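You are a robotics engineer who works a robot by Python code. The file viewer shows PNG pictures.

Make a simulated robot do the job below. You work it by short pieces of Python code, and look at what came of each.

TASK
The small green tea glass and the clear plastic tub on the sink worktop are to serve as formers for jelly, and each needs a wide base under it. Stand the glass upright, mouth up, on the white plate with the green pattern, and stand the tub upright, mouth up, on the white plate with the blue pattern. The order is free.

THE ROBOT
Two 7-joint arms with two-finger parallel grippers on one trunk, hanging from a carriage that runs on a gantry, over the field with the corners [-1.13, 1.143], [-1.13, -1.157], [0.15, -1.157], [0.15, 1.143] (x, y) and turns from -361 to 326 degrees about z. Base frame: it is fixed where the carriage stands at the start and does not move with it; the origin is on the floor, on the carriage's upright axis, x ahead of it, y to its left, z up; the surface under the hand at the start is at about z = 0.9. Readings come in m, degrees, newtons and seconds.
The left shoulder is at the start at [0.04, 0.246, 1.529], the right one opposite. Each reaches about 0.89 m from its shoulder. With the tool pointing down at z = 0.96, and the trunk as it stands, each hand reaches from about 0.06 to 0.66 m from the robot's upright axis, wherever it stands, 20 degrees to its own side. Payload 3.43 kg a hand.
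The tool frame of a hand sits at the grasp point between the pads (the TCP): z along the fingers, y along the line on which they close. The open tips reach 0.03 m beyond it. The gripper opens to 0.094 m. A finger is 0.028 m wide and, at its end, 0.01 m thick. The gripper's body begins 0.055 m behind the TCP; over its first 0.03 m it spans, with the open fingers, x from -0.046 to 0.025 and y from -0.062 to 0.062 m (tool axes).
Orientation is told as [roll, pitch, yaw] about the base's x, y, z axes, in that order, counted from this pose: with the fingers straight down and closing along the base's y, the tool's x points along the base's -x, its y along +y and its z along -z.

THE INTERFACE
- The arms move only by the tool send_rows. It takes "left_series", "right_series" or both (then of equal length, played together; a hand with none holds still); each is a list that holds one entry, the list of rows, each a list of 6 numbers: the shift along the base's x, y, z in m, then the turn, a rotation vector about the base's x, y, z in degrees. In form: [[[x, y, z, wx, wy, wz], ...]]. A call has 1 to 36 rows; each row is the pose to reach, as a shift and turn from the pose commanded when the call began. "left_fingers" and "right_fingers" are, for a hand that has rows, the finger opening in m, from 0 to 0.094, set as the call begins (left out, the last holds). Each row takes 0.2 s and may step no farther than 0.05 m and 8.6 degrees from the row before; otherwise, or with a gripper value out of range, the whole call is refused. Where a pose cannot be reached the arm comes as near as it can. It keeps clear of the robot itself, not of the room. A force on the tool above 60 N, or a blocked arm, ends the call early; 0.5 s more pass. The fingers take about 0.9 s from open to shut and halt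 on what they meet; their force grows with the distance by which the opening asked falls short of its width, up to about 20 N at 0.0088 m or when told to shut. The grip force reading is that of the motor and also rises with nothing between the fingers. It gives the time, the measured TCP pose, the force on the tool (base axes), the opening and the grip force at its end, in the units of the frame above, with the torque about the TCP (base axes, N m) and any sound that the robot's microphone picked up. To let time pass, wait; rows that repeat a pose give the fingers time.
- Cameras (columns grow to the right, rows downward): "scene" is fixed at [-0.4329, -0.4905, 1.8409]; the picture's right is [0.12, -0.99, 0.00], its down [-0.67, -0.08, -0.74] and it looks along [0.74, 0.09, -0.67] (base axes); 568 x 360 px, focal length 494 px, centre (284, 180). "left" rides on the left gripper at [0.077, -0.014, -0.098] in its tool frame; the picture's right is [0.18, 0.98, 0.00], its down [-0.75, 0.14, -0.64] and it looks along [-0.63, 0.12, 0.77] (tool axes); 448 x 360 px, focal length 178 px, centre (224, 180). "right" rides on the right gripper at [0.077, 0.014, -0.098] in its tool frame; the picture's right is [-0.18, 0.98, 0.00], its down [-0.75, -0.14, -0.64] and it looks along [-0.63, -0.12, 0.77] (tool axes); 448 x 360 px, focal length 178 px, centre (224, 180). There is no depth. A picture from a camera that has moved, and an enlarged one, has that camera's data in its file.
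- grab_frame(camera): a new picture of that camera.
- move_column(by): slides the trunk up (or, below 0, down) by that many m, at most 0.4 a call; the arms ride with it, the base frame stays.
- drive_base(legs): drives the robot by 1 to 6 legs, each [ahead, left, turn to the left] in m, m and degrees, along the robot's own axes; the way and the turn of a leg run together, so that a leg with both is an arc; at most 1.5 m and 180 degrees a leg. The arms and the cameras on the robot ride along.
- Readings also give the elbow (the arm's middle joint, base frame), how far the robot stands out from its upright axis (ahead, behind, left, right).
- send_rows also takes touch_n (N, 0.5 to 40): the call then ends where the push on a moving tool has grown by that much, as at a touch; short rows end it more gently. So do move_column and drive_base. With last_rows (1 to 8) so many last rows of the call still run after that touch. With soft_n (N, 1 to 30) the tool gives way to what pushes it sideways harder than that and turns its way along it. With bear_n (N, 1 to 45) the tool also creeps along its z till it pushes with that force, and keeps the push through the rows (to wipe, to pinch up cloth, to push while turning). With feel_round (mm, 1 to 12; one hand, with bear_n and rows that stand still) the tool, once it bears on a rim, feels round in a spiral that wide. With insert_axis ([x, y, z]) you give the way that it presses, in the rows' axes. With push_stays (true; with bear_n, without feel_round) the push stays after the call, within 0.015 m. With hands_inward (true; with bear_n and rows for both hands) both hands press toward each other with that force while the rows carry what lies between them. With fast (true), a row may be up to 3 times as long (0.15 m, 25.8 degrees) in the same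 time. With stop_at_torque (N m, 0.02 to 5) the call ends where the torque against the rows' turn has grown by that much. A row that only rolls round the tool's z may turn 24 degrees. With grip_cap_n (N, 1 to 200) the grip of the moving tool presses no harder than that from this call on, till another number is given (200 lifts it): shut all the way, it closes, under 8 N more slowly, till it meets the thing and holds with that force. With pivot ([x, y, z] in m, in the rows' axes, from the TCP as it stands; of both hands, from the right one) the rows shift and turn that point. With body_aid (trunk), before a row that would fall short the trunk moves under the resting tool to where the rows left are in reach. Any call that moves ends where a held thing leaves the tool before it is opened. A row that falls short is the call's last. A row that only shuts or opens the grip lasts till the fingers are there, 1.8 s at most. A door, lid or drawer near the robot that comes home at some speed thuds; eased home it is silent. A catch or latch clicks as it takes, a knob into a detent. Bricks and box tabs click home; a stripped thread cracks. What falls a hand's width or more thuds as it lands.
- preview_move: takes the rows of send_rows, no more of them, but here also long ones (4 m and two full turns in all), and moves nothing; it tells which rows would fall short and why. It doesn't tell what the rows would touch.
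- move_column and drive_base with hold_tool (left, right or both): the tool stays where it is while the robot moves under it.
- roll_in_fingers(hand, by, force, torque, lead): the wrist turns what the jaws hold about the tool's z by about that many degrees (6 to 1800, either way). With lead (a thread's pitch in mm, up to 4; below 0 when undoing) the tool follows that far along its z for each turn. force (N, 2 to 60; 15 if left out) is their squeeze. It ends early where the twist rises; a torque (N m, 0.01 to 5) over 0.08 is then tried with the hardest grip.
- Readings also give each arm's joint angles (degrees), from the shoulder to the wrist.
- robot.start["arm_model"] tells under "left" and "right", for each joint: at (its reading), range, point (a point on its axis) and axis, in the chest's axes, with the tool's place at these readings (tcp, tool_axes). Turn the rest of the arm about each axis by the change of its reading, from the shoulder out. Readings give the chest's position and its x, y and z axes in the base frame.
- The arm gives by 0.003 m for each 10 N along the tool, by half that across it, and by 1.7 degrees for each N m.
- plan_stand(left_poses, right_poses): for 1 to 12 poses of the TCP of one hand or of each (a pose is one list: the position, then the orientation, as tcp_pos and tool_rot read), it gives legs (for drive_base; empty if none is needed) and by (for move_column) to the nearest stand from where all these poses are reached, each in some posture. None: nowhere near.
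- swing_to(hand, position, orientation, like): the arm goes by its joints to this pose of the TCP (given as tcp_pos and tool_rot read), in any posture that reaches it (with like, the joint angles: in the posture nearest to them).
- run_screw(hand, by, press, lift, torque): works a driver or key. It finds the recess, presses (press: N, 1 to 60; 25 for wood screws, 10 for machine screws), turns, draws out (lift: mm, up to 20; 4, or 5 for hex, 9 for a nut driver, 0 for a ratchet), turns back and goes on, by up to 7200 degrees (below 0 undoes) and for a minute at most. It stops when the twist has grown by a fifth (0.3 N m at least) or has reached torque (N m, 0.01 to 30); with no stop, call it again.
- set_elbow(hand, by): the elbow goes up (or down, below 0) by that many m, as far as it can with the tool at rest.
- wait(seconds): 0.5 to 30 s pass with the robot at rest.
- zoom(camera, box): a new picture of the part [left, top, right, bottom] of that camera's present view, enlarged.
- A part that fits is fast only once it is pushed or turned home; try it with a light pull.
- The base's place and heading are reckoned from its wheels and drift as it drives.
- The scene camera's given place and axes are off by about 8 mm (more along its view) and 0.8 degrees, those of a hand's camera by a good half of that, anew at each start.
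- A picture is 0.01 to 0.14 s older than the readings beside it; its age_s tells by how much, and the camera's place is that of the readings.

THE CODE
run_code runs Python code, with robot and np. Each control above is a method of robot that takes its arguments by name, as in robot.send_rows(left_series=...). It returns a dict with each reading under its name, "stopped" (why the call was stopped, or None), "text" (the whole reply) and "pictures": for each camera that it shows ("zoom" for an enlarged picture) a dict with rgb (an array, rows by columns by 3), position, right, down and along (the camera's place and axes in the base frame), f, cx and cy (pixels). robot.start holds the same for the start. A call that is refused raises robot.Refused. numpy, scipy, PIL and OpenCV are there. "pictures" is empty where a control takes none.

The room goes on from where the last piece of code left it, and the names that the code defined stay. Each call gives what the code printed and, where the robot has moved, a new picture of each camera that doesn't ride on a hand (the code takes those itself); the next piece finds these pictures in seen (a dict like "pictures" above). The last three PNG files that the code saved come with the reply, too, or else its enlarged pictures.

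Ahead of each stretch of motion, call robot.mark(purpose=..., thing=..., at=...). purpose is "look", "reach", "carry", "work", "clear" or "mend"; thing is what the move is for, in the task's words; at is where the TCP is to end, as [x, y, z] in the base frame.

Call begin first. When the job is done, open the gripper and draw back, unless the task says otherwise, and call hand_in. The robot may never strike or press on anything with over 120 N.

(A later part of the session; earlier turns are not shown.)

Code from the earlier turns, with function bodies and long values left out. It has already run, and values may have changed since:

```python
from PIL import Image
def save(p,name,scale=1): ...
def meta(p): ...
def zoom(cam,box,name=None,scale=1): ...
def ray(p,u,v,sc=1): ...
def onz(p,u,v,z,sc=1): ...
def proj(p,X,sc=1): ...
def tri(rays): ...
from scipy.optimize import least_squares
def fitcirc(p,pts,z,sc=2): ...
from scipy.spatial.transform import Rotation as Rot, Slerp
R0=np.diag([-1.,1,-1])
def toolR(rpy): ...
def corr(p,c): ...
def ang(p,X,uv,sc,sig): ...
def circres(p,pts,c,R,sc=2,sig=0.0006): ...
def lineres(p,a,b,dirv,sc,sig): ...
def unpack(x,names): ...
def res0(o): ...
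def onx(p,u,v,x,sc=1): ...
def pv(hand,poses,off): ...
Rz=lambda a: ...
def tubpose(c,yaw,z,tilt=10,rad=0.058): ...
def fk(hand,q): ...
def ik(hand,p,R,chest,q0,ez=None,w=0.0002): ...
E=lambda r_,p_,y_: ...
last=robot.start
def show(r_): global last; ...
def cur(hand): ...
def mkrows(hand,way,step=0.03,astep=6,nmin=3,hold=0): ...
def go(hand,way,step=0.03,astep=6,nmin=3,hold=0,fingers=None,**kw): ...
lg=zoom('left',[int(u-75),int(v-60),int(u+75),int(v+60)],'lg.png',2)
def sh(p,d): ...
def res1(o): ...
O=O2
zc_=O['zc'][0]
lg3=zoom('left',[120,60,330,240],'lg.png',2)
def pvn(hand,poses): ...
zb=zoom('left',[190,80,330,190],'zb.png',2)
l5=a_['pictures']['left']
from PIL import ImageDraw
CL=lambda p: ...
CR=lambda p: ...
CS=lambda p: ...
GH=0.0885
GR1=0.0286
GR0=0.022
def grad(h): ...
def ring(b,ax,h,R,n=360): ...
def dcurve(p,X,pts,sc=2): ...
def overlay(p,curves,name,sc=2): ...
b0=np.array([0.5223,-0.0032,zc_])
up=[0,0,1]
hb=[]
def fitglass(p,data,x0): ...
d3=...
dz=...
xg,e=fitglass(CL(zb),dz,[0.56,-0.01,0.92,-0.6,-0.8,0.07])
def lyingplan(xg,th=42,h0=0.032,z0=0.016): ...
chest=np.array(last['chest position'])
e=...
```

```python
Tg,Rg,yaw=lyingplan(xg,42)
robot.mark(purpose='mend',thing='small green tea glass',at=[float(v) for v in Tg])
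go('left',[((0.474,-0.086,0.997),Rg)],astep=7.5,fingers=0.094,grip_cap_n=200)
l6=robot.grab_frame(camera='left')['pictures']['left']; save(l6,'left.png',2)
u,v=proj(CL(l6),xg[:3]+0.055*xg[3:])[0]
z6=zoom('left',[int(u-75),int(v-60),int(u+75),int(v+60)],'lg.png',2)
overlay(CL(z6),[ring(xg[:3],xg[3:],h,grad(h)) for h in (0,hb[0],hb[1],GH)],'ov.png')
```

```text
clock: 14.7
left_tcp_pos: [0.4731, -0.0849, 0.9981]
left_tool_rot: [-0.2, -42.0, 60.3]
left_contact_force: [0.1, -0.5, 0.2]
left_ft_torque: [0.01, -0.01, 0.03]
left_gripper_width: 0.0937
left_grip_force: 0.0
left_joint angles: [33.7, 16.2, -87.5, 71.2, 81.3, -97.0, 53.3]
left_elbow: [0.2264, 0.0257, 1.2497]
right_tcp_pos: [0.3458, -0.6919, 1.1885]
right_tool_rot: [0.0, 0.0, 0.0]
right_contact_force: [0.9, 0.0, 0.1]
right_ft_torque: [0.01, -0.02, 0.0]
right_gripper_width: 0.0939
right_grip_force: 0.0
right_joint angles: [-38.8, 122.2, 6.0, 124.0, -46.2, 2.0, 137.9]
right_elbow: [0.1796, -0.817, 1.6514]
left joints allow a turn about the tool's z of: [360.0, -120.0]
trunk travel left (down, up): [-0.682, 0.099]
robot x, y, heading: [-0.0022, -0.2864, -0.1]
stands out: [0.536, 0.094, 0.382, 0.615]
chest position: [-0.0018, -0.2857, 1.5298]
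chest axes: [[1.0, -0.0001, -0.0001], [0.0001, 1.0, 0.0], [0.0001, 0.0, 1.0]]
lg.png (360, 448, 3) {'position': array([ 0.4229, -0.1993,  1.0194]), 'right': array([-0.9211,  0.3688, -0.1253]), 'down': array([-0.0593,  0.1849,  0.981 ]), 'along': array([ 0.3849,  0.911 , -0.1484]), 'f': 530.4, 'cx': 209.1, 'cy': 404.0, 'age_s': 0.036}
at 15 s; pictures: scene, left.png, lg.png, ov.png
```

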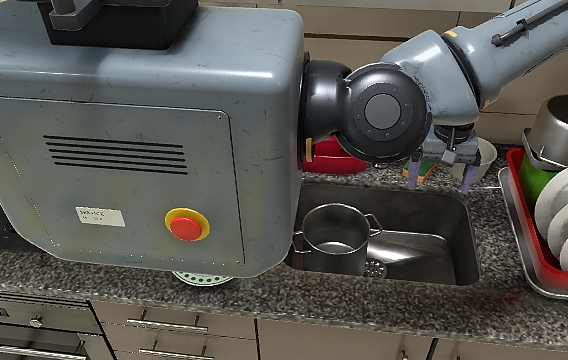

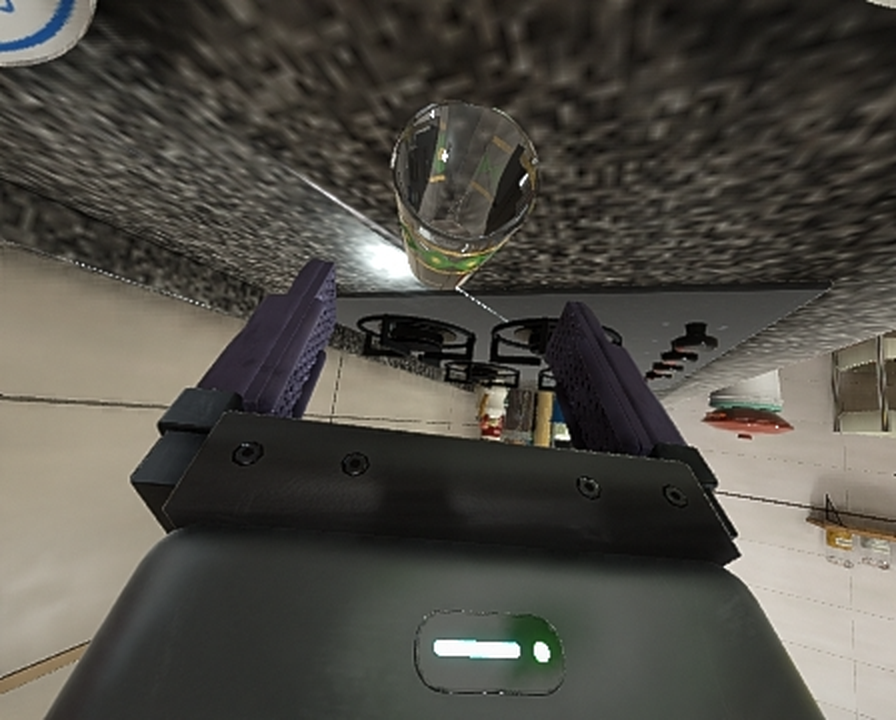

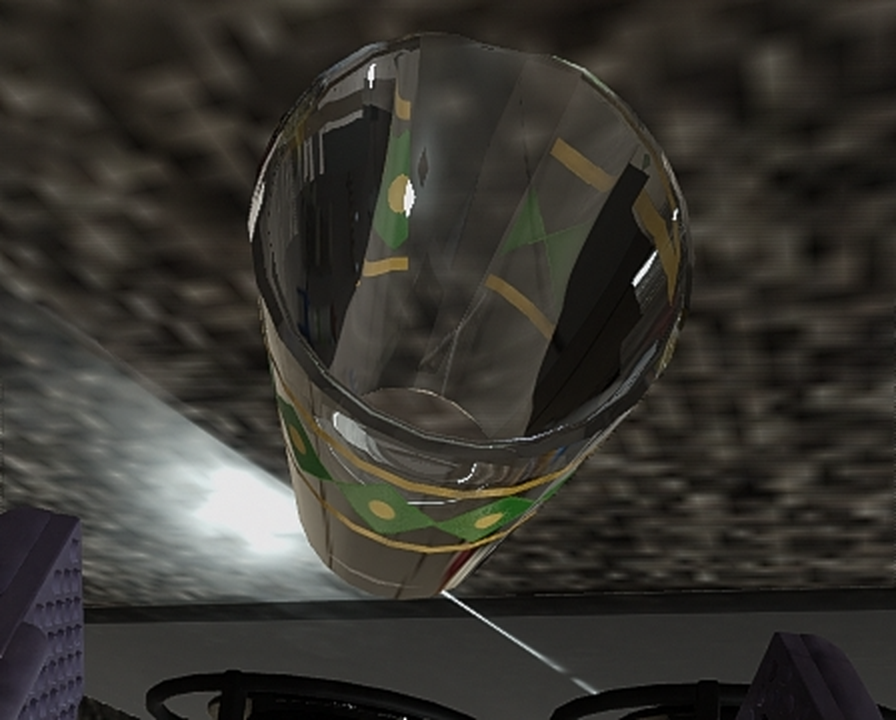

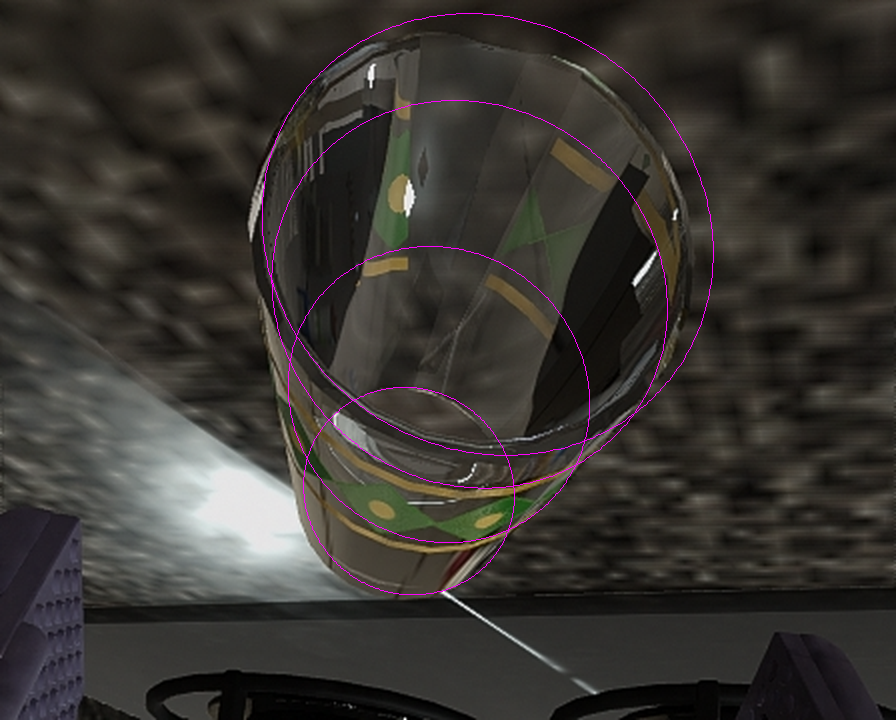

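```python
d6=[(GH,[(249,235),(265,160),(310,88),(370,45),(420,33),(590,68),(650,130),(685,200),(693,270),(678,345),(630,410),(570,445),(500,455),(420,445),(340,402),(275,325)]),(hb[1],[(305,425),(350,462),(420,489),(480,496),(540,485)]),(hb[0],[(315,497),(360,529),(420,548),(470,546)]),(0.001,[(310,548),(345,583),(400,599),(440,596)])]
xg2,e=fitglass(CL(z6),d6,xg);print(xg2,e,xg)
xg3=xg.copy();xg3[:2]=0.3*xg[:2]+0.7*xg2[:2];xg3[3:5]=0.5*(xg[3:5]+xg2[3:5])
Tg,Rg,yaw=lyingplan(xg3,42);print(Tg,yaw)
rel=Rg.inv().apply(xg3[:3]-Tg)
for yf in [125,135,150]:
    Rf=E(0,44,yf);Tf=np.array([0.321,-0.198,0.903])-Rf.apply(rel)
    Rm=Slerp([0,1],Rot.concatenate([Rg,Rf]))(0.5)
    print(yf,pvn('left',[(Tg,Rg),(Tg+[0,0,0.015],Rg),((0.46,-0.08,0.98),Rm),((0.40,-0.13,0.99),Rf),(Tf+[0,0,0.03],Rf),(Tf,Rf),(Tf+Rf.apply([0,0,0.09]),Rf)])[:190])
```

```text
[ 0.5174 -0.0127  0.922  -0.4952 -0.8672  0.0524] 2.758004293272533 [ 0.5149 -0.0141  0.9207 -0.4945 -0.8666  0.067 ]
[ 0.4955 -0.0502  0.9347] 60.27923895725733
125 every row is in reach
135 every row is in reach
150 every row is in reach
at 15 s; pictures: scene
```

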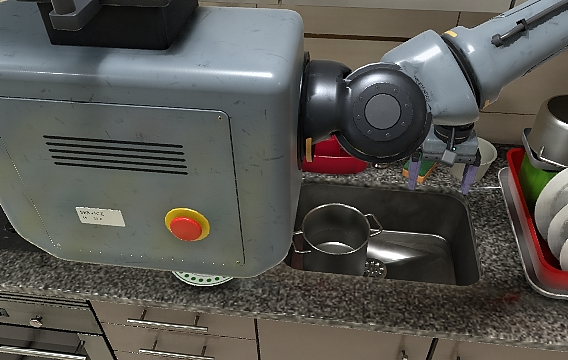

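```python
robot.mark(purpose='mend',thing='small green tea glass',at=[float(v) for v in Tg])
ok=go('left',[(Tg,Rg)],step=0.018)
print('err',cur('left')[0]-Tg)
if ok and np.linalg.norm(last['left_contact_force'])<4 and np.linalg.norm(cur('left')[0]-Tg)<0.004:
    show(robot.send_rows(left_series=[[[0,0,0,0,0,0]]],left_fingers=0.0,grip_cap_n=200))
l7=robot.grab_frame(camera='left')['pictures']['left']; save(l7,'left.png',2)
z7=zoom('left',[90,20,370,245],'lg.png',2)
```

```text
clock: 16.4
left_tcp_pos: [0.4946, -0.0511, 0.9337]
left_tool_rot: [0.0, -42.0, 60.3]
left_contact_force: [0.2, 0.2, 0.4]
left_ft_torque: [-0.02, -0.01, 0.01]
left_gripper_width: 0.0937
left_grip_force: 0.1
left_joint angles: [21.1, 11.3, -60.7, 60.0, 55.7, -73.3, 62.4]
left_elbow: [0.178, 0.0025, 1.2194]
right_tcp_pos: [0.3461, -0.6919, 1.1885]
right_tool_rot: [0.0, 0.0, 0.0]
right_contact_force: [0.7, -0.6, 0.1]
right_ft_torque: [0.0, 0.0, -0.02]
right_gripper_width: 0.0939
right_grip_force: 0.0
right_joint angles: [-38.9, 122.3, 6.0, 124.0, -46.1, 2.0, 137.9]
right_elbow: [0.1796, -0.817, 1.6514]
left joints allow a turn about the tool's z of: [360.0, -130.0]
trunk travel left (down, up): [-0.682, 0.099]
robot x, y, heading: [-0.0022, -0.2865, -0.1]
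stands out: [0.559, 0.094, 0.37, 0.615]
chest position: [-0.0017, -0.2858, 1.5301]
chest axes: [[1.0, -0.0001, 0.0001], [0.0001, 1.0, 0.0], [-0.0001, 0.0, 1.0]]
err [-0.0009 -0.0009 -0.001 ]
clock: 17.8
left_tcp_pos: [0.4945, -0.0511, 0.9336]
left_tool_rot: [0.0, -42.0, 60.3]
left_contact_force: [-0.2, 0.0, 0.2]
left_mean force: [-0.02, -0.13, 0.06]
left_ft_torque: [0.0, 0.0, -0.04]
left_gripper_width: 0.0535
left_grip_force: 19.0
left_joint angles: [21.0, 11.3, -60.7, 60.1, 55.6, -73.3, 62.4]
left_elbow: [0.1755, -0.0006, 1.2205]
right_tcp_pos: [0.3461, -0.6919, 1.1884]
right_tool_rot: [0.0, 0.0, 0.0]
right_contact_force: [-0.2, -0.7, 0.1]
right_mean force: [-0.11, -0.08, 0.04]
right_ft_torque: [0.02, -0.02, -0.02]
right_gripper_width: 0.0939
right_grip_force: 0.0
right_joint angles: [-38.9, 122.3, 6.0, 124.0, -46.1, 2.0, 137.9]
right_elbow: [0.1796, -0.817, 1.6514]
left joints allow a turn about the tool's z of: [360.0, -130.0]
trunk travel left (down, up): [-0.682, 0.099]
robot x, y, heading: [-0.0022, -0.2865, -0.1]
stands out: [0.541, 0.094, 0.371, 0.615]
chest position: [-0.0017, -0.2858, 1.5301]
chest axes: [[1.0, -0.0001, 0.0], [0.0001, 1.0, 0.0], [0.0, 0.0, 1.0]]
lg.png (360, 448, 3) {'position': array([ 0.4448, -0.1648,  0.9544]), 'right': array([-0.9215,  0.3684, -0.1233]), 'down': array([-0.058 ,  0.1833,  0.9813]), 'along': array([ 0.3841,  0.9114, -0.1475]), 'f': 284.2, 'cx': 214.4, 'cy': 256.0, 'age_s': 0.021}
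at 18 s; pictures: scene, left.png, lg.png
```

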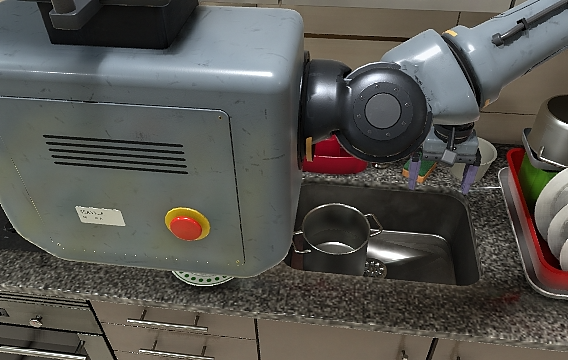

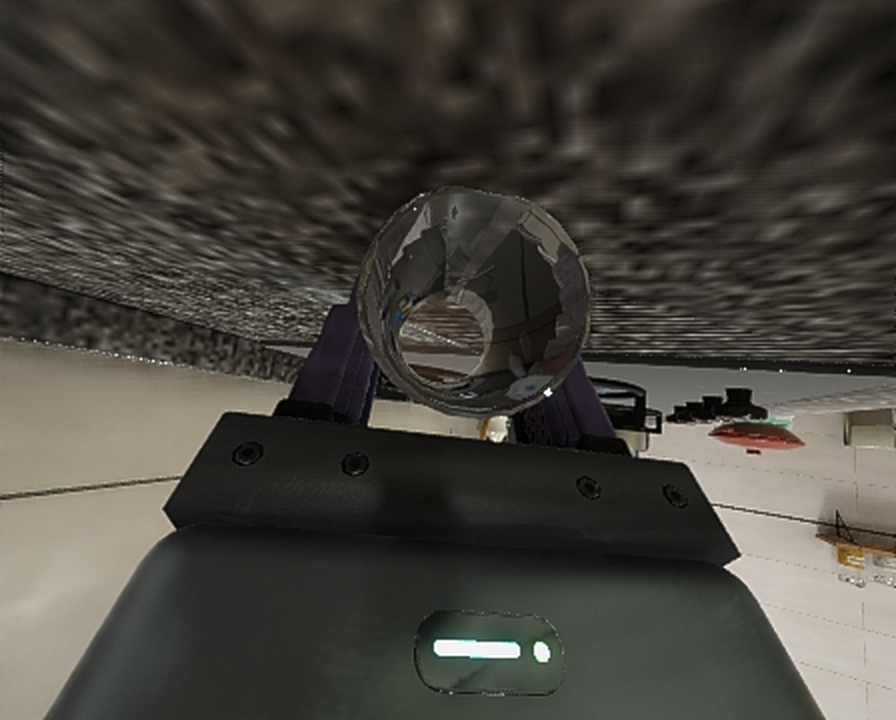

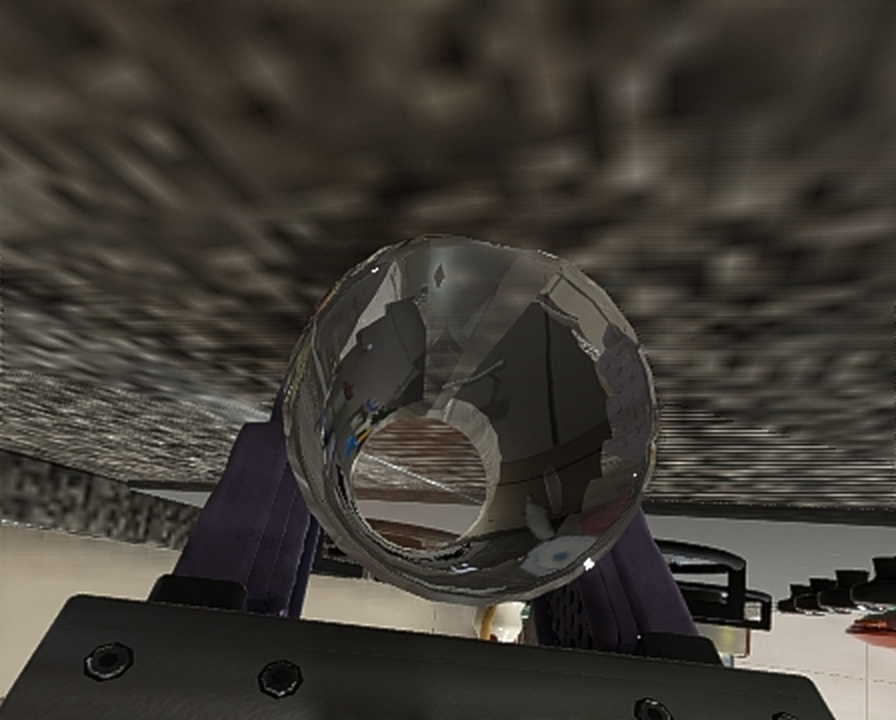

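```python
robot.mark(purpose='mend',thing='small green tea glass',at=[0.4945,-0.0511,0.954])
p,R=cur('left')
go('left',[(p+[0,0,0.02],R)],step=0.006)
l8=robot.grab_frame(camera='left')['pictures']['left']; save(l8,'left.png',2)
z8=zoom('left',[90,20,370,245],'lg.png',2)
```

```text
clock: 19.1
left_tcp_pos: [0.4948, -0.0506, 0.9533]
left_tool_rot: [-0.1, -41.9, 60.4]
left_contact_force: [-0.1, 0.0, -0.3]
left_ft_torque: [0.0, 0.03, -0.01]
left_gripper_width: 0.0535
left_grip_force: 19.5
left_joint angles: [22.3, 13.4, -63.5, 64.2, 59.7, -77.3, 59.5]
left_elbow: [0.1789, 0.0112, 1.22]
right_tcp_pos: [0.346, -0.6919, 1.1885]
right_tool_rot: [0.0, 0.0, 0.0]
right_contact_force: [0.2, 0.0, 0.2]
right_ft_torque: [-0.01, 0.0, -0.01]
right_gripper_width: 0.0939
right_grip_force: 0.1
right_joint angles: [-38.9, 122.2, 6.0, 123.9, -46.1, 2.0, 137.9]
right_elbow: [0.1796, -0.817, 1.6514]
left joints allow a turn about the tool's z of: [360.0, -150.0]
trunk travel left (down, up): [-0.682, 0.099]
robot x, y, heading: [-0.0022, -0.2865, -0.1]
stands out: [0.542, 0.094, 0.381, 0.615]
chest position: [-0.0017, -0.2858, 1.5301]
chest axes: [[1.0, -0.0001, 0.0], [0.0001, 1.0, -0.0001], [0.0, 0.0001, 1.0]]
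lg.png (360, 448, 3) {'position': array([ 0.4461, -0.1643,  0.9741]), 'right': array([-0.9216,  0.3682, -0.1231]), 'down': array([-0.0577,  0.1838,  0.9813]), 'along': array([ 0.3839,  0.9114, -0.1481]), 'f': 284.2, 'cx': 214.4, 'cy': 256.0, 'age_s': 0.038}
at 19 s; pictures: scene, left.png, lg.png
```

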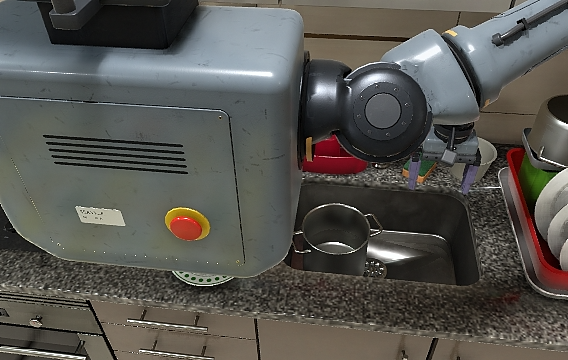

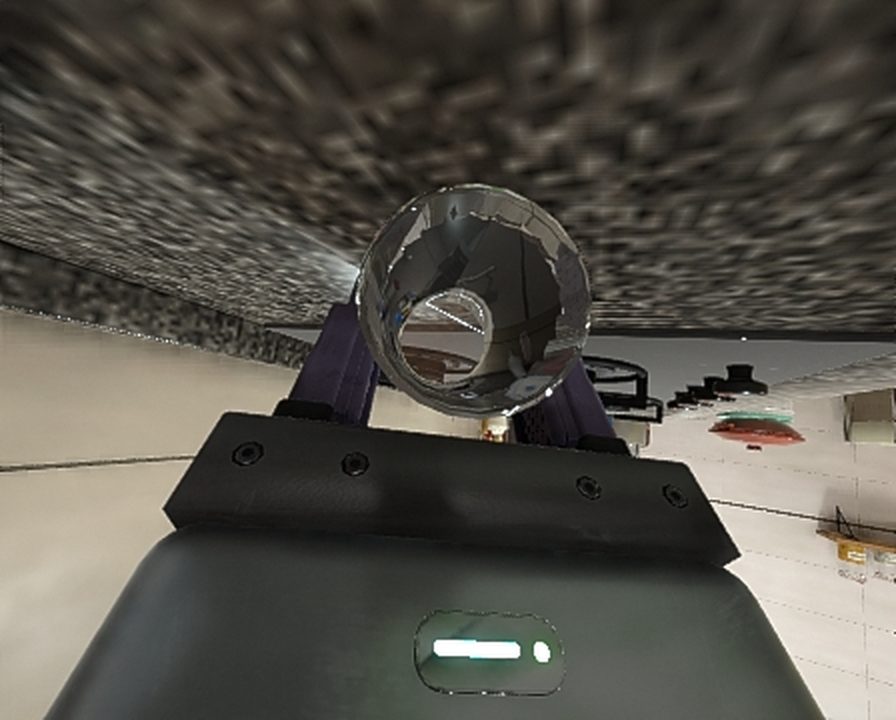

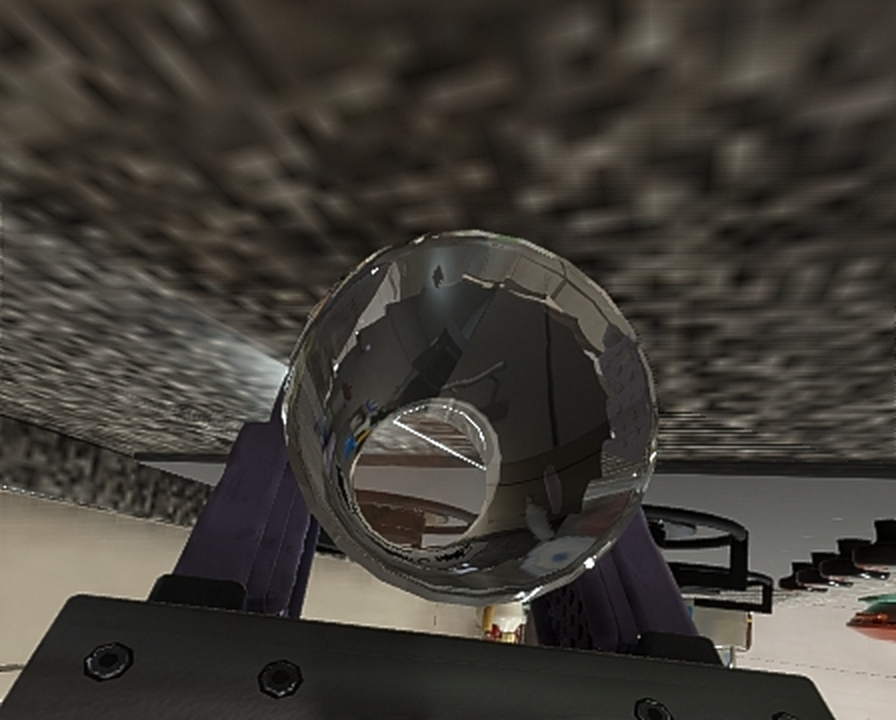

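```python
rim8=[(284,420),(298,340),(345,279),(400,242),(465,229),(530,241),(600,288),(645,355),(659,430),(640,508),(595,568),(535,598),(480,605),(400,588),(335,545),(298,485)]
bot8=[(350,475),(368,428),(400,404),(440,398),(480,416),(500,460),(492,510),(460,542),(420,549),(375,530)]
p,R=cur('left')
def fit2(pic,rim,bot,x0):
    def f(x):
        ax=np.array(x[3:6]);return [100*(np.linalg.norm(ax)-1),(x[6]-0.02)/0.002]+dcurve(pic,ring(x[:3],ax,GH,GR1),rim)+dcurve(pic,ring(x[:3],ax,0.008,x[6]),bot)
    so=least_squares(f,np.r_[x0,0.02],x_scale=[.01,.01,.01,.1,.1,.1,.01]);return so.x,np.sqrt(np.mean(so.fun**2))
xh,e=fit2(CL(z8),rim8,bot8,xg3+[0,0,0.02,0,0,0]);print(xh,e)
ax_h=0.5*(xh[3:6]+np.array([-0.4945,-0.8666,0.07]));ax_h/=np.linalg.norm(ax_h)
ax_t=R.inv().apply(ax_h);b_t=R.inv().apply(xh[:3]-p)
Rf=E(0,44,135);a=Rf.apply(ax_t);print('axis at end',a)
Rf=Rot.from_rotvec(np.cross(a,[0,0,1]))*Rf
Tf=np.array([0.321,-0.198,0.903])-Rf.apply(b_t);print(Tf,Rf.as_euler('xyz',degrees=True))
sl=Slerp([0,1],Rot.concatenate([R,Rf]))
way=[((0.47,-0.065,0.976),sl(0.5)),((0.405,-0.12,0.988),sl(0.95)),(Tf+[0.018,0.016,0.032],Rf),(Tf+[0,0,0.014],Rf)]
rows=np.array(mkrows('left',way,step=0.022,astep=6));print(len(rows))
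for r_ in rows[::3]:
    Rr=Rot.from_rotvec(r_[3:],degrees=True)*R;B=ring(p+r_[:3]+Rr.apply(b_t),Rr.apply(ax_t),0,GR0)
    print(B.mean(0).round(3),round(B[:,2].min(),3))
if np.linalg.norm(a[:2])<0.06 and e<5:
    robot.mark(purpose='carry',thing='small green tea glass',at=[float(v) for v in Tf])
    go('left',way,step=0.022,astep=6)
    l9=robot.grab_frame(camera='left')['pictures']['left']; save(l9,'left.png',2)
    z9=zoom('left',[90,20,370,245],'lg.png',2)
```

```text
[ 0.5166 -0.0106  0.9361 -0.4704 -0.8767  0.1002  0.0222] 1.5231322112881978
axis at end [-0.0009  0.0184  0.9998]
[ 0.3119 -0.1884  0.9499] [ -0.9698  43.214  134.3311]
31
[ 0.516 -0.011  0.936] 0.914
[ 0.514 -0.011  0.936] 0.914
[ 0.507 -0.015  0.935] 0.914
[ 0.493 -0.026  0.934] 0.916
[ 0.478 -0.041  0.934] 0.918
[ 0.461 -0.066  0.935] 0.924
[ 0.437 -0.1    0.938] 0.934
[ 0.406 -0.132  0.94 ] 0.939
[ 0.354 -0.17   0.937] 0.937
[ 0.328 -0.191  0.926] 0.926
[ 0.321 -0.198  0.917] 0.917
clock: 27.2
left_tcp_pos: [0.3118, -0.19, 0.9643]
left_tool_rot: [-1.0, 42.9, 133.7]
left_contact_force: [-0.6, -0.5, -1.1]
left_ft_torque: [0.0, 0.0, -0.01]
left_gripper_width: 0.0535
left_grip_force: 19.3
left_joint angles: [-31.1, -10.2, 6.1, 105.5, -39.2, -39.6, 156.9]
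left_elbow: [-0.1024, -0.095, 1.2282]
right_tcp_pos: [0.346, -0.6919, 1.1884]
right_tool_rot: [0.0, 0.0, 0.0]
right_contact_force: [-0.3, -1.0, -0.5]
right_ft_torque: [0.0, 0.02, -0.01]
right_gripper_width: 0.0939
right_grip_force: 0.1
right_joint angles: [-38.9, 122.3, 6.0, 124.0, -46.1, 2.0, 137.9]
right_elbow: [0.1796, -0.817, 1.6514]
left joints allow a turn about the tool's z of: [360.0, 0.0]
trunk travel left (down, up): [-0.682, 0.099]
robot x, y, heading: [-0.0022, -0.2865, -0.1]
stands out: [0.402, 0.175, 0.313, 0.615]
chest position: [-0.0018, -0.2858, 1.5301]
chest axes: [[1.0, -0.0001, -0.0001], [0.0001, 1.0, 0.0], [0.0001, 0.0, 1.0]]
lg.png (360, 448, 3) {'position': array([ 0.3135, -0.1718,  1.0889]), 'right': array([-0.6087, -0.7854,  0.1122]), 'down': array([-0.7927,  0.6081, -0.0441]), 'along': array([-0.0336, -0.1157, -0.9928]), 'f': 284.2, 'cx': 214.4, 'cy': 256.0, 'age_s': 0.038}
at 27 s; pictures: scene, left.png, lg.png
```

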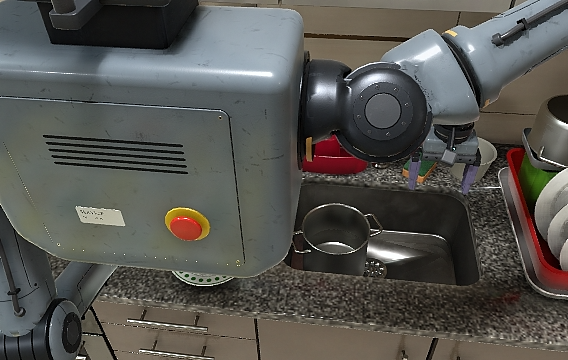

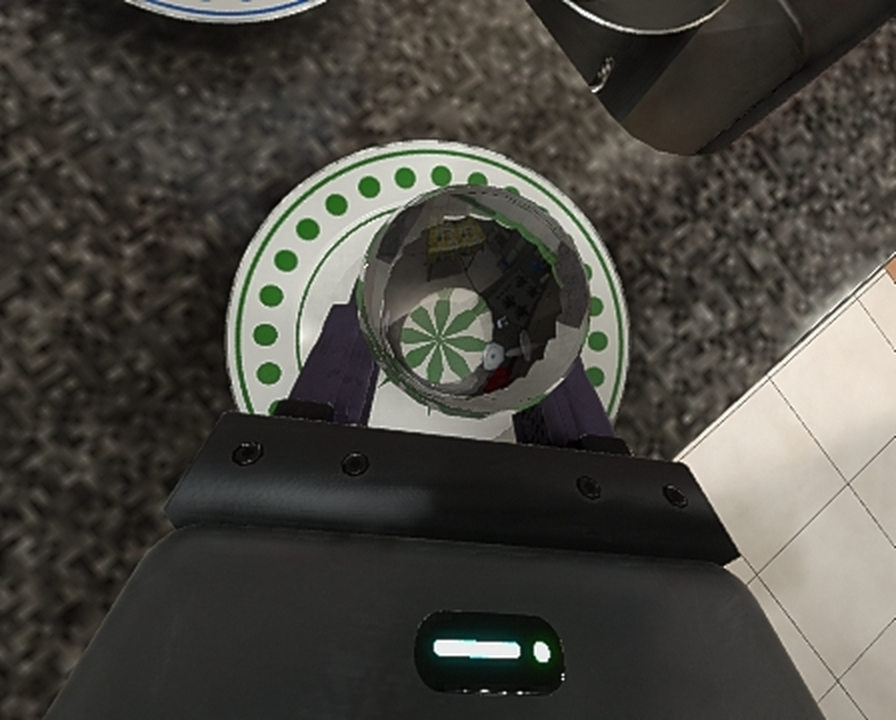

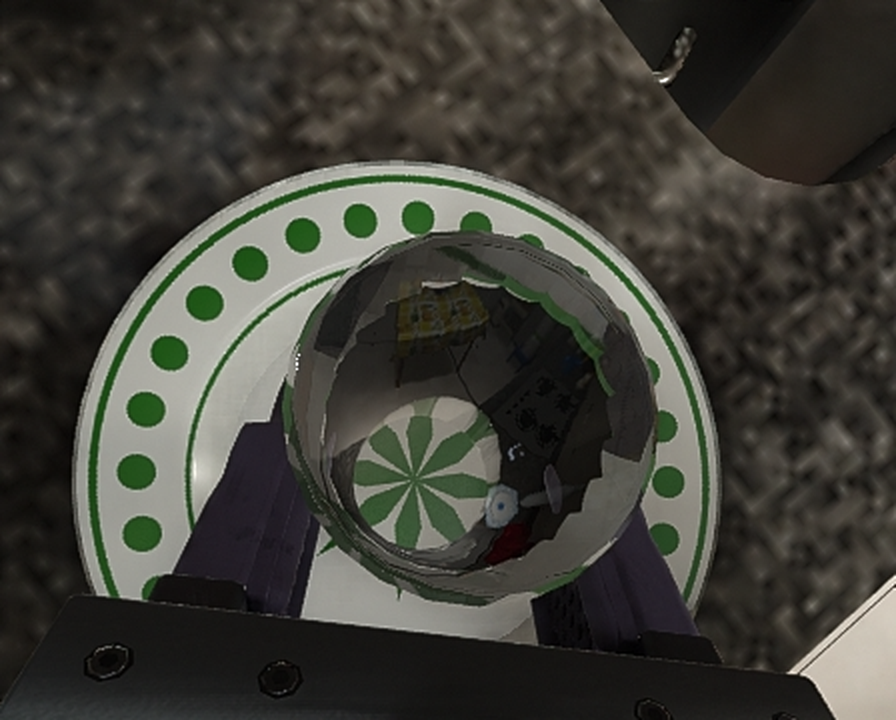

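```python
robot.mark(purpose='carry',thing='small green tea glass',at=[float(v) for v in Tf])
zs=[0.004,0.008,0.0105]+list(np.arange(0.012,0.0225,0.0013))
show(robot.send_rows(left_series=[[[0,0,-float(z),0,0,0] for z in zs]],touch_n=2.5))
z10=zoom('left',[90,20,370,245],'lg.png',2)
p,R=cur('left')
for park in [((0.30,0.05,1.06),E(0,44,150)),((0.36,0.10,1.06),E(0,44,165)),((0.38,0.12,1.06),E(0,30,150)),((0.38,0.15,1.06),E(0,10,100)),((0.34,0.18,1.05),E(0,35,180))]:
    print(park[0],pvn('left',[(p+R.apply([0,0,0.06])+[0,0,0.01],R),(p+R.apply([0,0,0.1])+[0.02,0.01,0.02],R),park])[:150])
```

```text
clock: 29.4
left_tcp_pos: [0.3116, -0.1888, 0.9485]
left_tool_rot: [-1.1, 42.8, 133.8]
left_contact_force: [-0.3, 1.1, -0.5]
left_ft_torque: [0.0, -0.02, 0.02]
left_gripper_width: 0.0535
left_grip_force: 18.8
left_joint angles: [-30.1, -9.9, 6.4, 102.4, -38.3, -37.9, 155.4]
left_elbow: [-0.1016, -0.0943, 1.2235]
right_tcp_pos: [0.346, -0.6918, 1.1884]
right_tool_rot: [0.0, 0.0, 0.0]
right_contact_force: [0.4, -0.3, -0.1]
right_ft_torque: [0.02, 0.02, 0.0]
right_gripper_width: 0.0939
right_grip_force: 0.0
right_joint angles: [-38.9, 122.3, 6.0, 124.0, -46.1, 2.0, 137.9]
right_elbow: [0.1796, -0.817, 1.6514]
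left joints allow a turn about the tool's z of: [360.0, 0.0]
trunk travel left (down, up): [-0.682, 0.099]
robot x, y, heading: [-0.0022, -0.2865, -0.1]
stands out: [0.402, 0.171, 0.313, 0.615]
chest position: [-0.0017, -0.2857, 1.5301]
chest axes: [[1.0, -0.0001, 0.0], [0.0001, 1.0, 0.0], [0.0, 0.0, 1.0]]
stopped in row 8 (left hand): the force on the tool changed by as much as was asked; the commanded pose now lies on the row's line, as far along as the tool got
lg.png (360, 448, 3) {'position': array([ 0.3134, -0.172 ,  1.0735]), 'right': array([-0.6074, -0.7862,  0.1134]), 'down': array([-0.7937,  0.6066, -0.0452]), 'along': array([-0.0333, -0.1174, -0.9925]), 'f': 284.2, 'cx': 214.4, 'cy': 256.0, 'age_s': 0.042}
(0.3, 0.05, 1.06) left hand would fall short: row 2, 3 (row 2: the arm would meet the robot's body; short by 0.012 m and 0.0 degrees; another posture of the arm reaches
(0.36, 0.1, 1.06) left hand would fall short: row 2, 3 (row 2: the arm would meet the robot's body; short by 0.012 m and 0.0 degrees; another posture of the arm reaches
(0.38, 0.12, 1.06) left hand would fall short: row 2, 3 (row 2: the arm would meet the robot's body; short by 0.012 m and 0.0 degrees; another posture of the arm reaches
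(0.38, 0.15, 1.06) left hand would fall short: row 2, 3 (row 2: the arm would meet the robot's body; short by 0.012 m and 0.0 degrees; another posture of the arm reaches
(0.34, 0.18, 1.05) left hand would fall short: row 2, 3 (row 2: the arm would meet the robot's body; short by 0.012 m and 0.0 degrees; another posture of the arm reaches
at 29 s; pictures: scene, lg.png
```

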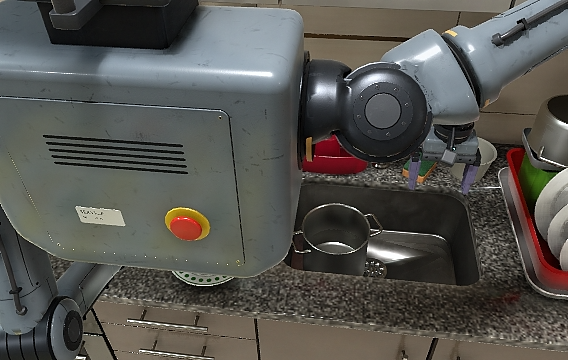

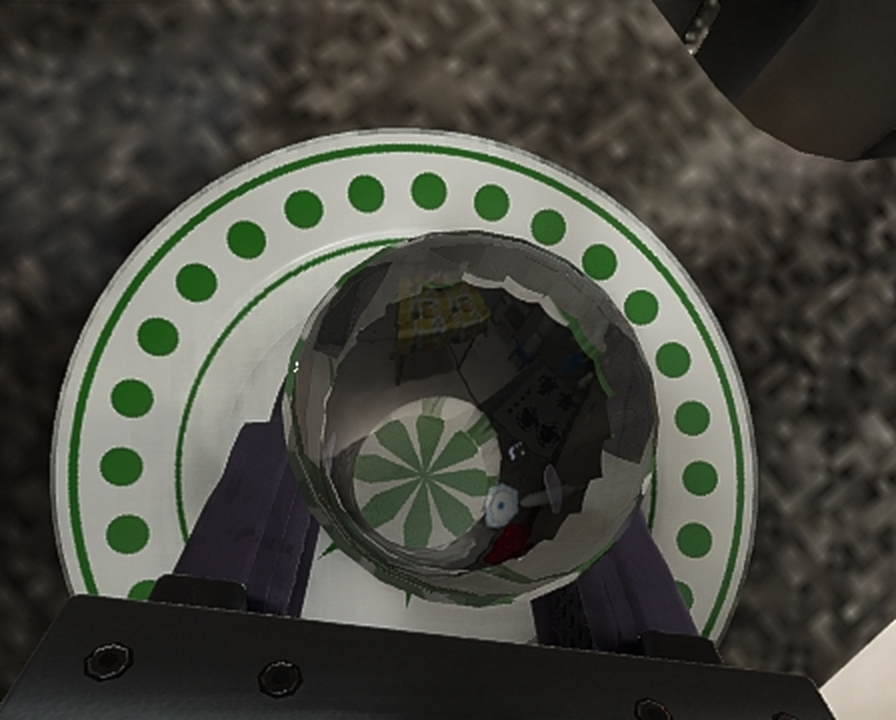

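```python
p,R=cur('left');gb=p+R.apply(b_t);print(gb,R.apply(ax_t))
def fingerpts(w):
    return np.array([(x,sg*(w/2+t),z) for x in(-0.014,0,0.014) for sg in(-1,1) for t in(0,0.012) for z in np.linspace(-0.055,0.03,9)])
def clear_glass(way):
    m=1
    for r_ in mkrows('left',way,step=0.012):
        r_=np.array(r_);Rr=(Rot.from_rotvec(r_[3:],degrees=True)*R).as_matrix()@R0
        X=p+r_[:3]+fingerpts(0.094)@Rr.T
        h=X[:,2]-gb[2];d=np.hypot(np.maximum(np.linalg.norm(X[:,:2]-gb[:2],axis=1)-grad(np.clip(h,0,GH)),0),np.maximum(h-GH,0))
        m=min(m,d.min())
    return round(m,4)
w1=(p+R.apply([0,0,0.055]),R)
cands={}
for nm,rest in dict(a=[((0.29,-0.08,1.01),E(0,43,140)),((0.34,0.06,1.03),E(0,43,160))],
                    b=[((0.30,-0.08,1.01),E(0,35,134)),((0.37,0.06,1.04),E(0,15,120))],
                    c=[((0.31,-0.08,1.01),E(0,38,140)),((0.40,0.06,1.04),E(0,25,155))],
                    d=[((0.30,-0.08,1.01),E(0,43,145)),((0.37,0.04,1.03),E(0,43,170))],
                    e=[((0.30,-0.08,1.01),R),((0.34,0.02,1.03),R)]).items():
    way=[w1]+rest;cands[nm]=way
    print(nm,clear_glass(way),robot.preview_move(left_series=[mkrows('left',way)])['text'][:160])
```

```text
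[ 0.3205 -0.1982  0.9015] [ 0.0038 -0.0064  1.    ]
a 0.0159 left hand would fall short: row 7, 8, 9, 10, 11, 12, 13, 14 (row 7: the arm would meet the robot's body; short by 0.013 m and 1.0 degrees; another posture of th
b 0.0158 left hand would fall short: row 6, 7, 8, 9, 10, 11, 12, 13, 14 (row 6: the arm would meet the robot's body; short by 0.004 m and 0.0 degrees; another posture of
c 0.0134 left hand would fall short: row 7, 8, 9, 10, 11, 12, 13, 14, 15 (row 7: the arm would meet the robot's body; short by 0.018 m and 2.0 degrees; another posture o
d 0.0144 left hand would fall short: row 7, 8, 9, 10, 11, 12, 13 (row 7: the arm would meet the robot's body; short by 0.021 m and 3.0 degrees; another posture of the ar
e 0.0156 left hand would fall short: row 7, 8, 9, 10, 11, 12 (row 7: the arm would meet the robot's body; short by 0.013 m and 0.0 degrees; another posture of the arm re
at 29 s; pictures: scene
```

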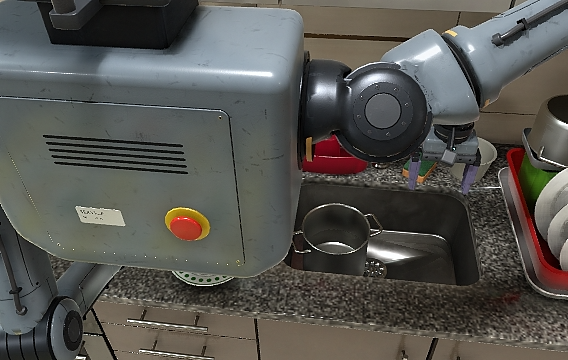

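```python
w2=(p+R.apply([0,0,0.05])+[0,0,0.015],R)
for nm,rest in dict(f=[((0.285,-0.13,1.025),E(0,45,148)),((0.31,-0.05,1.04),E(0,45,170)),((0.36,0.06,1.04),E(0,45,195))],
                    g=[((0.30,-0.14,1.03),E(0,40,143)),((0.36,-0.06,1.04),E(0,35,160)),((0.42,0.05,1.04),E(0,30,175))],
                    h=[((0.30,-0.14,1.03),E(0,30,128)),((0.34,-0.06,1.04),E(0,5,110)),((0.38,0.05,1.04),E(0,-15,80))],
                    i=[((0.29,-0.14,1.03),E(10,30,134)),((0.33,-0.06,1.04),E(25,10,134)),((0.38,0.05,1.04),E(30,0,134))],
                    j=[((0.29,-0.14,1.03),E(8,35,134)),((0.34,-0.06,1.04),E(22,20,134)),((0.40,0.05,1.04),E(30,10,134))]).items():
    way=[w2]+rest;cands[nm]=way
    print(nm,clear_glass(way),rest[-1][1].apply([0,0,-1]).round(2),robot.preview_move(left_series=[mkrows('left',way)])['text'][:160])
```

```text
f 0.0154 [ 0.68  0.18 -0.71] left hand would fall short: row 9, 10, 11, 12, 13, 14, 15, 16, 17 (row 9: the arm would meet the robot's body; short by 0.018 m and 5.0 degrees; another posture
g 0.0149 [ 0.5  -0.04 -0.87] left hand would fall short: row 6, 7, 8, 9, 10, 11, 12, 13, 14, 15 (row 6: the arm would meet the robot's body; short by 0.006 m and 2.0 degrees; another postur
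h 0.0149 [ 0.04  0.25 -0.97] left hand would fall short: row 7, 8, 9, 10, 11, 12, 13, 14, 15, 16, 17, 18, 19, 20, 21, 22 (row 7: the arm would meet the robot's body; short by 0.009 m and 4.
i 0.0154 [-0.36 -0.35 -0.87] left hand would fall short: row 6, 7, 8, 9, 10, 11, 12, 13, 14, 15, 16, 17, 18 (row 6: the arm would meet the robot's body; short by 0.007 m and 3.0 degrees; an
j 0.0154 [-0.26 -0.46 -0.85] left hand would fall short: row 6, 7, 8, 9, 10, 11, 12, 13, 14, 15, 16 (row 6: joint 7 at its end (1 is at the shoulder); short by 0.018 m and 7.0 degrees; anot
at 29 s; pictures: scene
```

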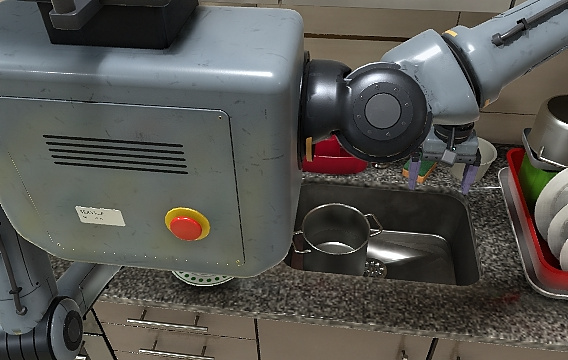

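```python
for nm,rest in dict(k=[((0.29,-0.10,1.00),E(0,50,140)),((0.36,0.04,1.01),E(0,55,165))],
                    l=[((0.29,-0.10,1.00),E(0,52,142)),((0.37,0.05,1.02),E(0,62,170))],
                    m=[((0.29,-0.10,1.01),E(0,52,142)),((0.38,0.08,1.04),E(0,65,175))],
                    n=[((0.275,-0.14,1.02),R)],
                    o=[((0.275,-0.14,1.04),E(0,48,134))]).items():
    way=[w1]+rest;cands[nm]=way
    print(nm,clear_glass(way),rest[-1][1].apply([0,0,-1]).round(2),robot.preview_move(left_series=[mkrows('left',way)])['text'][:160])
```

```text
k 0.0153 [ 0.79 -0.21 -0.57] left hand would fall short: row 10, 11, 12, 13 (row 10: the arm would meet the robot's body; short by 0.013 m and 2.0 degrees; another posture of the arm reache
l 0.0153 [ 0.87 -0.15 -0.47] left hand would fall short: row 11, 12, 13, 14 (row 11: the arm would meet the robot's body; short by 0.02 m and 3.0 degrees; another posture of the arm reaches
m 0.0151 [ 0.9  -0.08 -0.42] left hand would fall short: row 9, 10, 11, 12, 13, 14, 15 (row 9: the arm would meet the robot's body; short by 0.015 m and 3.0 degrees; another posture of the 
n 0.0191 [ 0.48 -0.48 -0.73] every row is in reach
o 0.0198 [ 0.52 -0.53 -0.67] left hand would fall short: row 6 (row 6: the arm would meet the robot's body; short by 0.006 m and 1.0 degrees; another posture of the arm reaches the last pos
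at 29 s; pictures: scene
```

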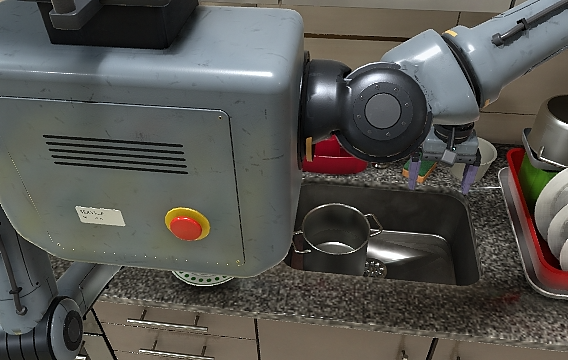

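```python
way=[w1,((0.275,-0.115,1.012),E(0,46,137))]
t=robot.preview_move(left_series=[mkrows('left',way,step=0.025)])['text'];print(t,clear_glass(way))
if 'every row' not in t: way=cands['n']
robot.mark(purpose='clear',thing='small green tea glass',at=[float(v) for v in way[-1][0]])
show(robot.send_rows(left_series=[[[0,0,0,0,0,0]]],left_fingers=0.094))
if last['left_gripper_width']>0.085:
    go('left',way,step=0.025)
l11=robot.grab_frame(camera='left')['pictures']['left']; save(l11,'left.png',2)
qa=np.array(last['left_joint angles']);chest=np.array(last['chest position'])
qb=np.array([-18,28,-8,105,-15,-55,135.])
for a in np.linspace(0,1,6):
    t,Rt,pts=fk('left',qa+(qb-qa)*a);print('    ',(t+chest).round(3),Rt[:,2].round(2),(pts[3]+chest).round(3),Rot.from_matrix(Rt@R0).as_euler('xyz',degrees=True).round(0))
```

```text
every row is in reach 0.0174
clock: 30.3
left_tcp_pos: [0.3117, -0.1889, 0.9485]
left_tool_rot: [-1.1, 42.8, 133.8]
left_contact_force: [0.3, 0.3, -0.2]
left_mean force: [-0.27, 0.09, -0.23]
left_ft_torque: [-0.01, -0.01, 0.0]
left_gripper_width: 0.0936
left_grip_force: 0.1
left_joint angles: [-30.1, -9.9, 6.4, 102.4, -38.3, -37.9, 155.4]
left_elbow: [-0.1016, -0.0943, 1.2235]
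right_tcp_pos: [0.3461, -0.6919, 1.1884]
right_tool_rot: [0.0, 0.0, 0.0]
right_contact_force: [0.1, 0.2, -0.2]
right_mean force: [-0.13, -0.07, 0.15]
right_ft_torque: [0.0, -0.01, -0.02]
right_gripper_width: 0.0939
right_grip_force: 0.1
right_joint angles: [-38.9, 122.3, 6.0, 124.0, -46.1, 2.0, 137.9]
right_elbow: [0.1796, -0.817, 1.6514]
left joints allow a turn about the tool's z of: [360.0, 0.0]
trunk travel left (down, up): [-0.682, 0.099]
robot x, y, heading: [-0.0022, -0.2865, -0.1]
stands out: [0.402, 0.171, 0.313, 0.615]
chest position: [-0.0017, -0.2858, 1.5301]
chest axes: [[1.0, -0.0001, 0.0], [0.0001, 1.0, 0.0], [0.0, 0.0, 1.0]]
clock: 32.0
left_tcp_pos: [0.2769, -0.1139, 1.0155]
left_tool_rot: [0.1, 46.2, 137.0]
left_contact_force: [0.0, -0.2, 0.3]
left_ft_torque: [0.02, -0.01, 0.02]
left_gripper_width: 0.0936
left_grip_force: 0.0
left_joint angles: [-36.5, -7.4, 19.4, 116.9, -58.9, -34.1, 172.7]
left_elbow: [-0.1362, -0.0748, 1.2427]
right_tcp_pos: [0.3461, -0.6918, 1.1884]
right_tool_rot: [0.0, 0.0, 0.0]
right_contact_force: [0.2, -0.8, 0.6]
right_ft_torque: [-0.03, 0.0, -0.03]
right_gripper_width: 0.0939
right_grip_force: 0.0
right_joint angles: [-38.8, 122.2, 6.0, 124.0, -46.2, 2.0, 137.9]
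right_elbow: [0.1796, -0.817, 1.6514]
left joints allow a turn about the tool's z of: [360.0, 0.0]
trunk travel left (down, up): [-0.682, 0.099]
robot x, y, heading: [-0.0022, -0.2865, -0.1]
stands out: [0.402, 0.213, 0.368, 0.615]
chest position: [-0.0017, -0.2857, 1.5298]
chest axes: [[1.0, -0.0001, 0.0], [0.0001, 1.0, 0.0001], [0.0, -0.0001, 1.0]]
     [ 0.275 -0.114  1.017] [ 0.53 -0.49 -0.69] [-0.139 -0.073  1.241] [  0.  46. 137.]
     [ 0.307 -0.094  1.004] [ 0.51 -0.41 -0.75] [-0.12  -0.034  1.229] [-11.  40. 124.]
     [ 0.336 -0.07   0.993] [ 0.5  -0.32 -0.8 ] [-0.098  0.005  1.221] [-19.  32. 114.]
     [ 0.361 -0.04   0.985] [ 0.49 -0.2  -0.85] [-0.074  0.043  1.22 ] [-24.  22. 107.]
     [ 0.383 -0.003  0.98 ] [ 0.48 -0.07 -0.87] [-0.05   0.08   1.224] [-27.  11. 102.]
     [0.402 0.041 0.981] [ 0.47  0.08 -0.88] [-0.025  0.116  1.234] [-29.  -1.  98.]
at 32 s; pictures: scene, left.png
```

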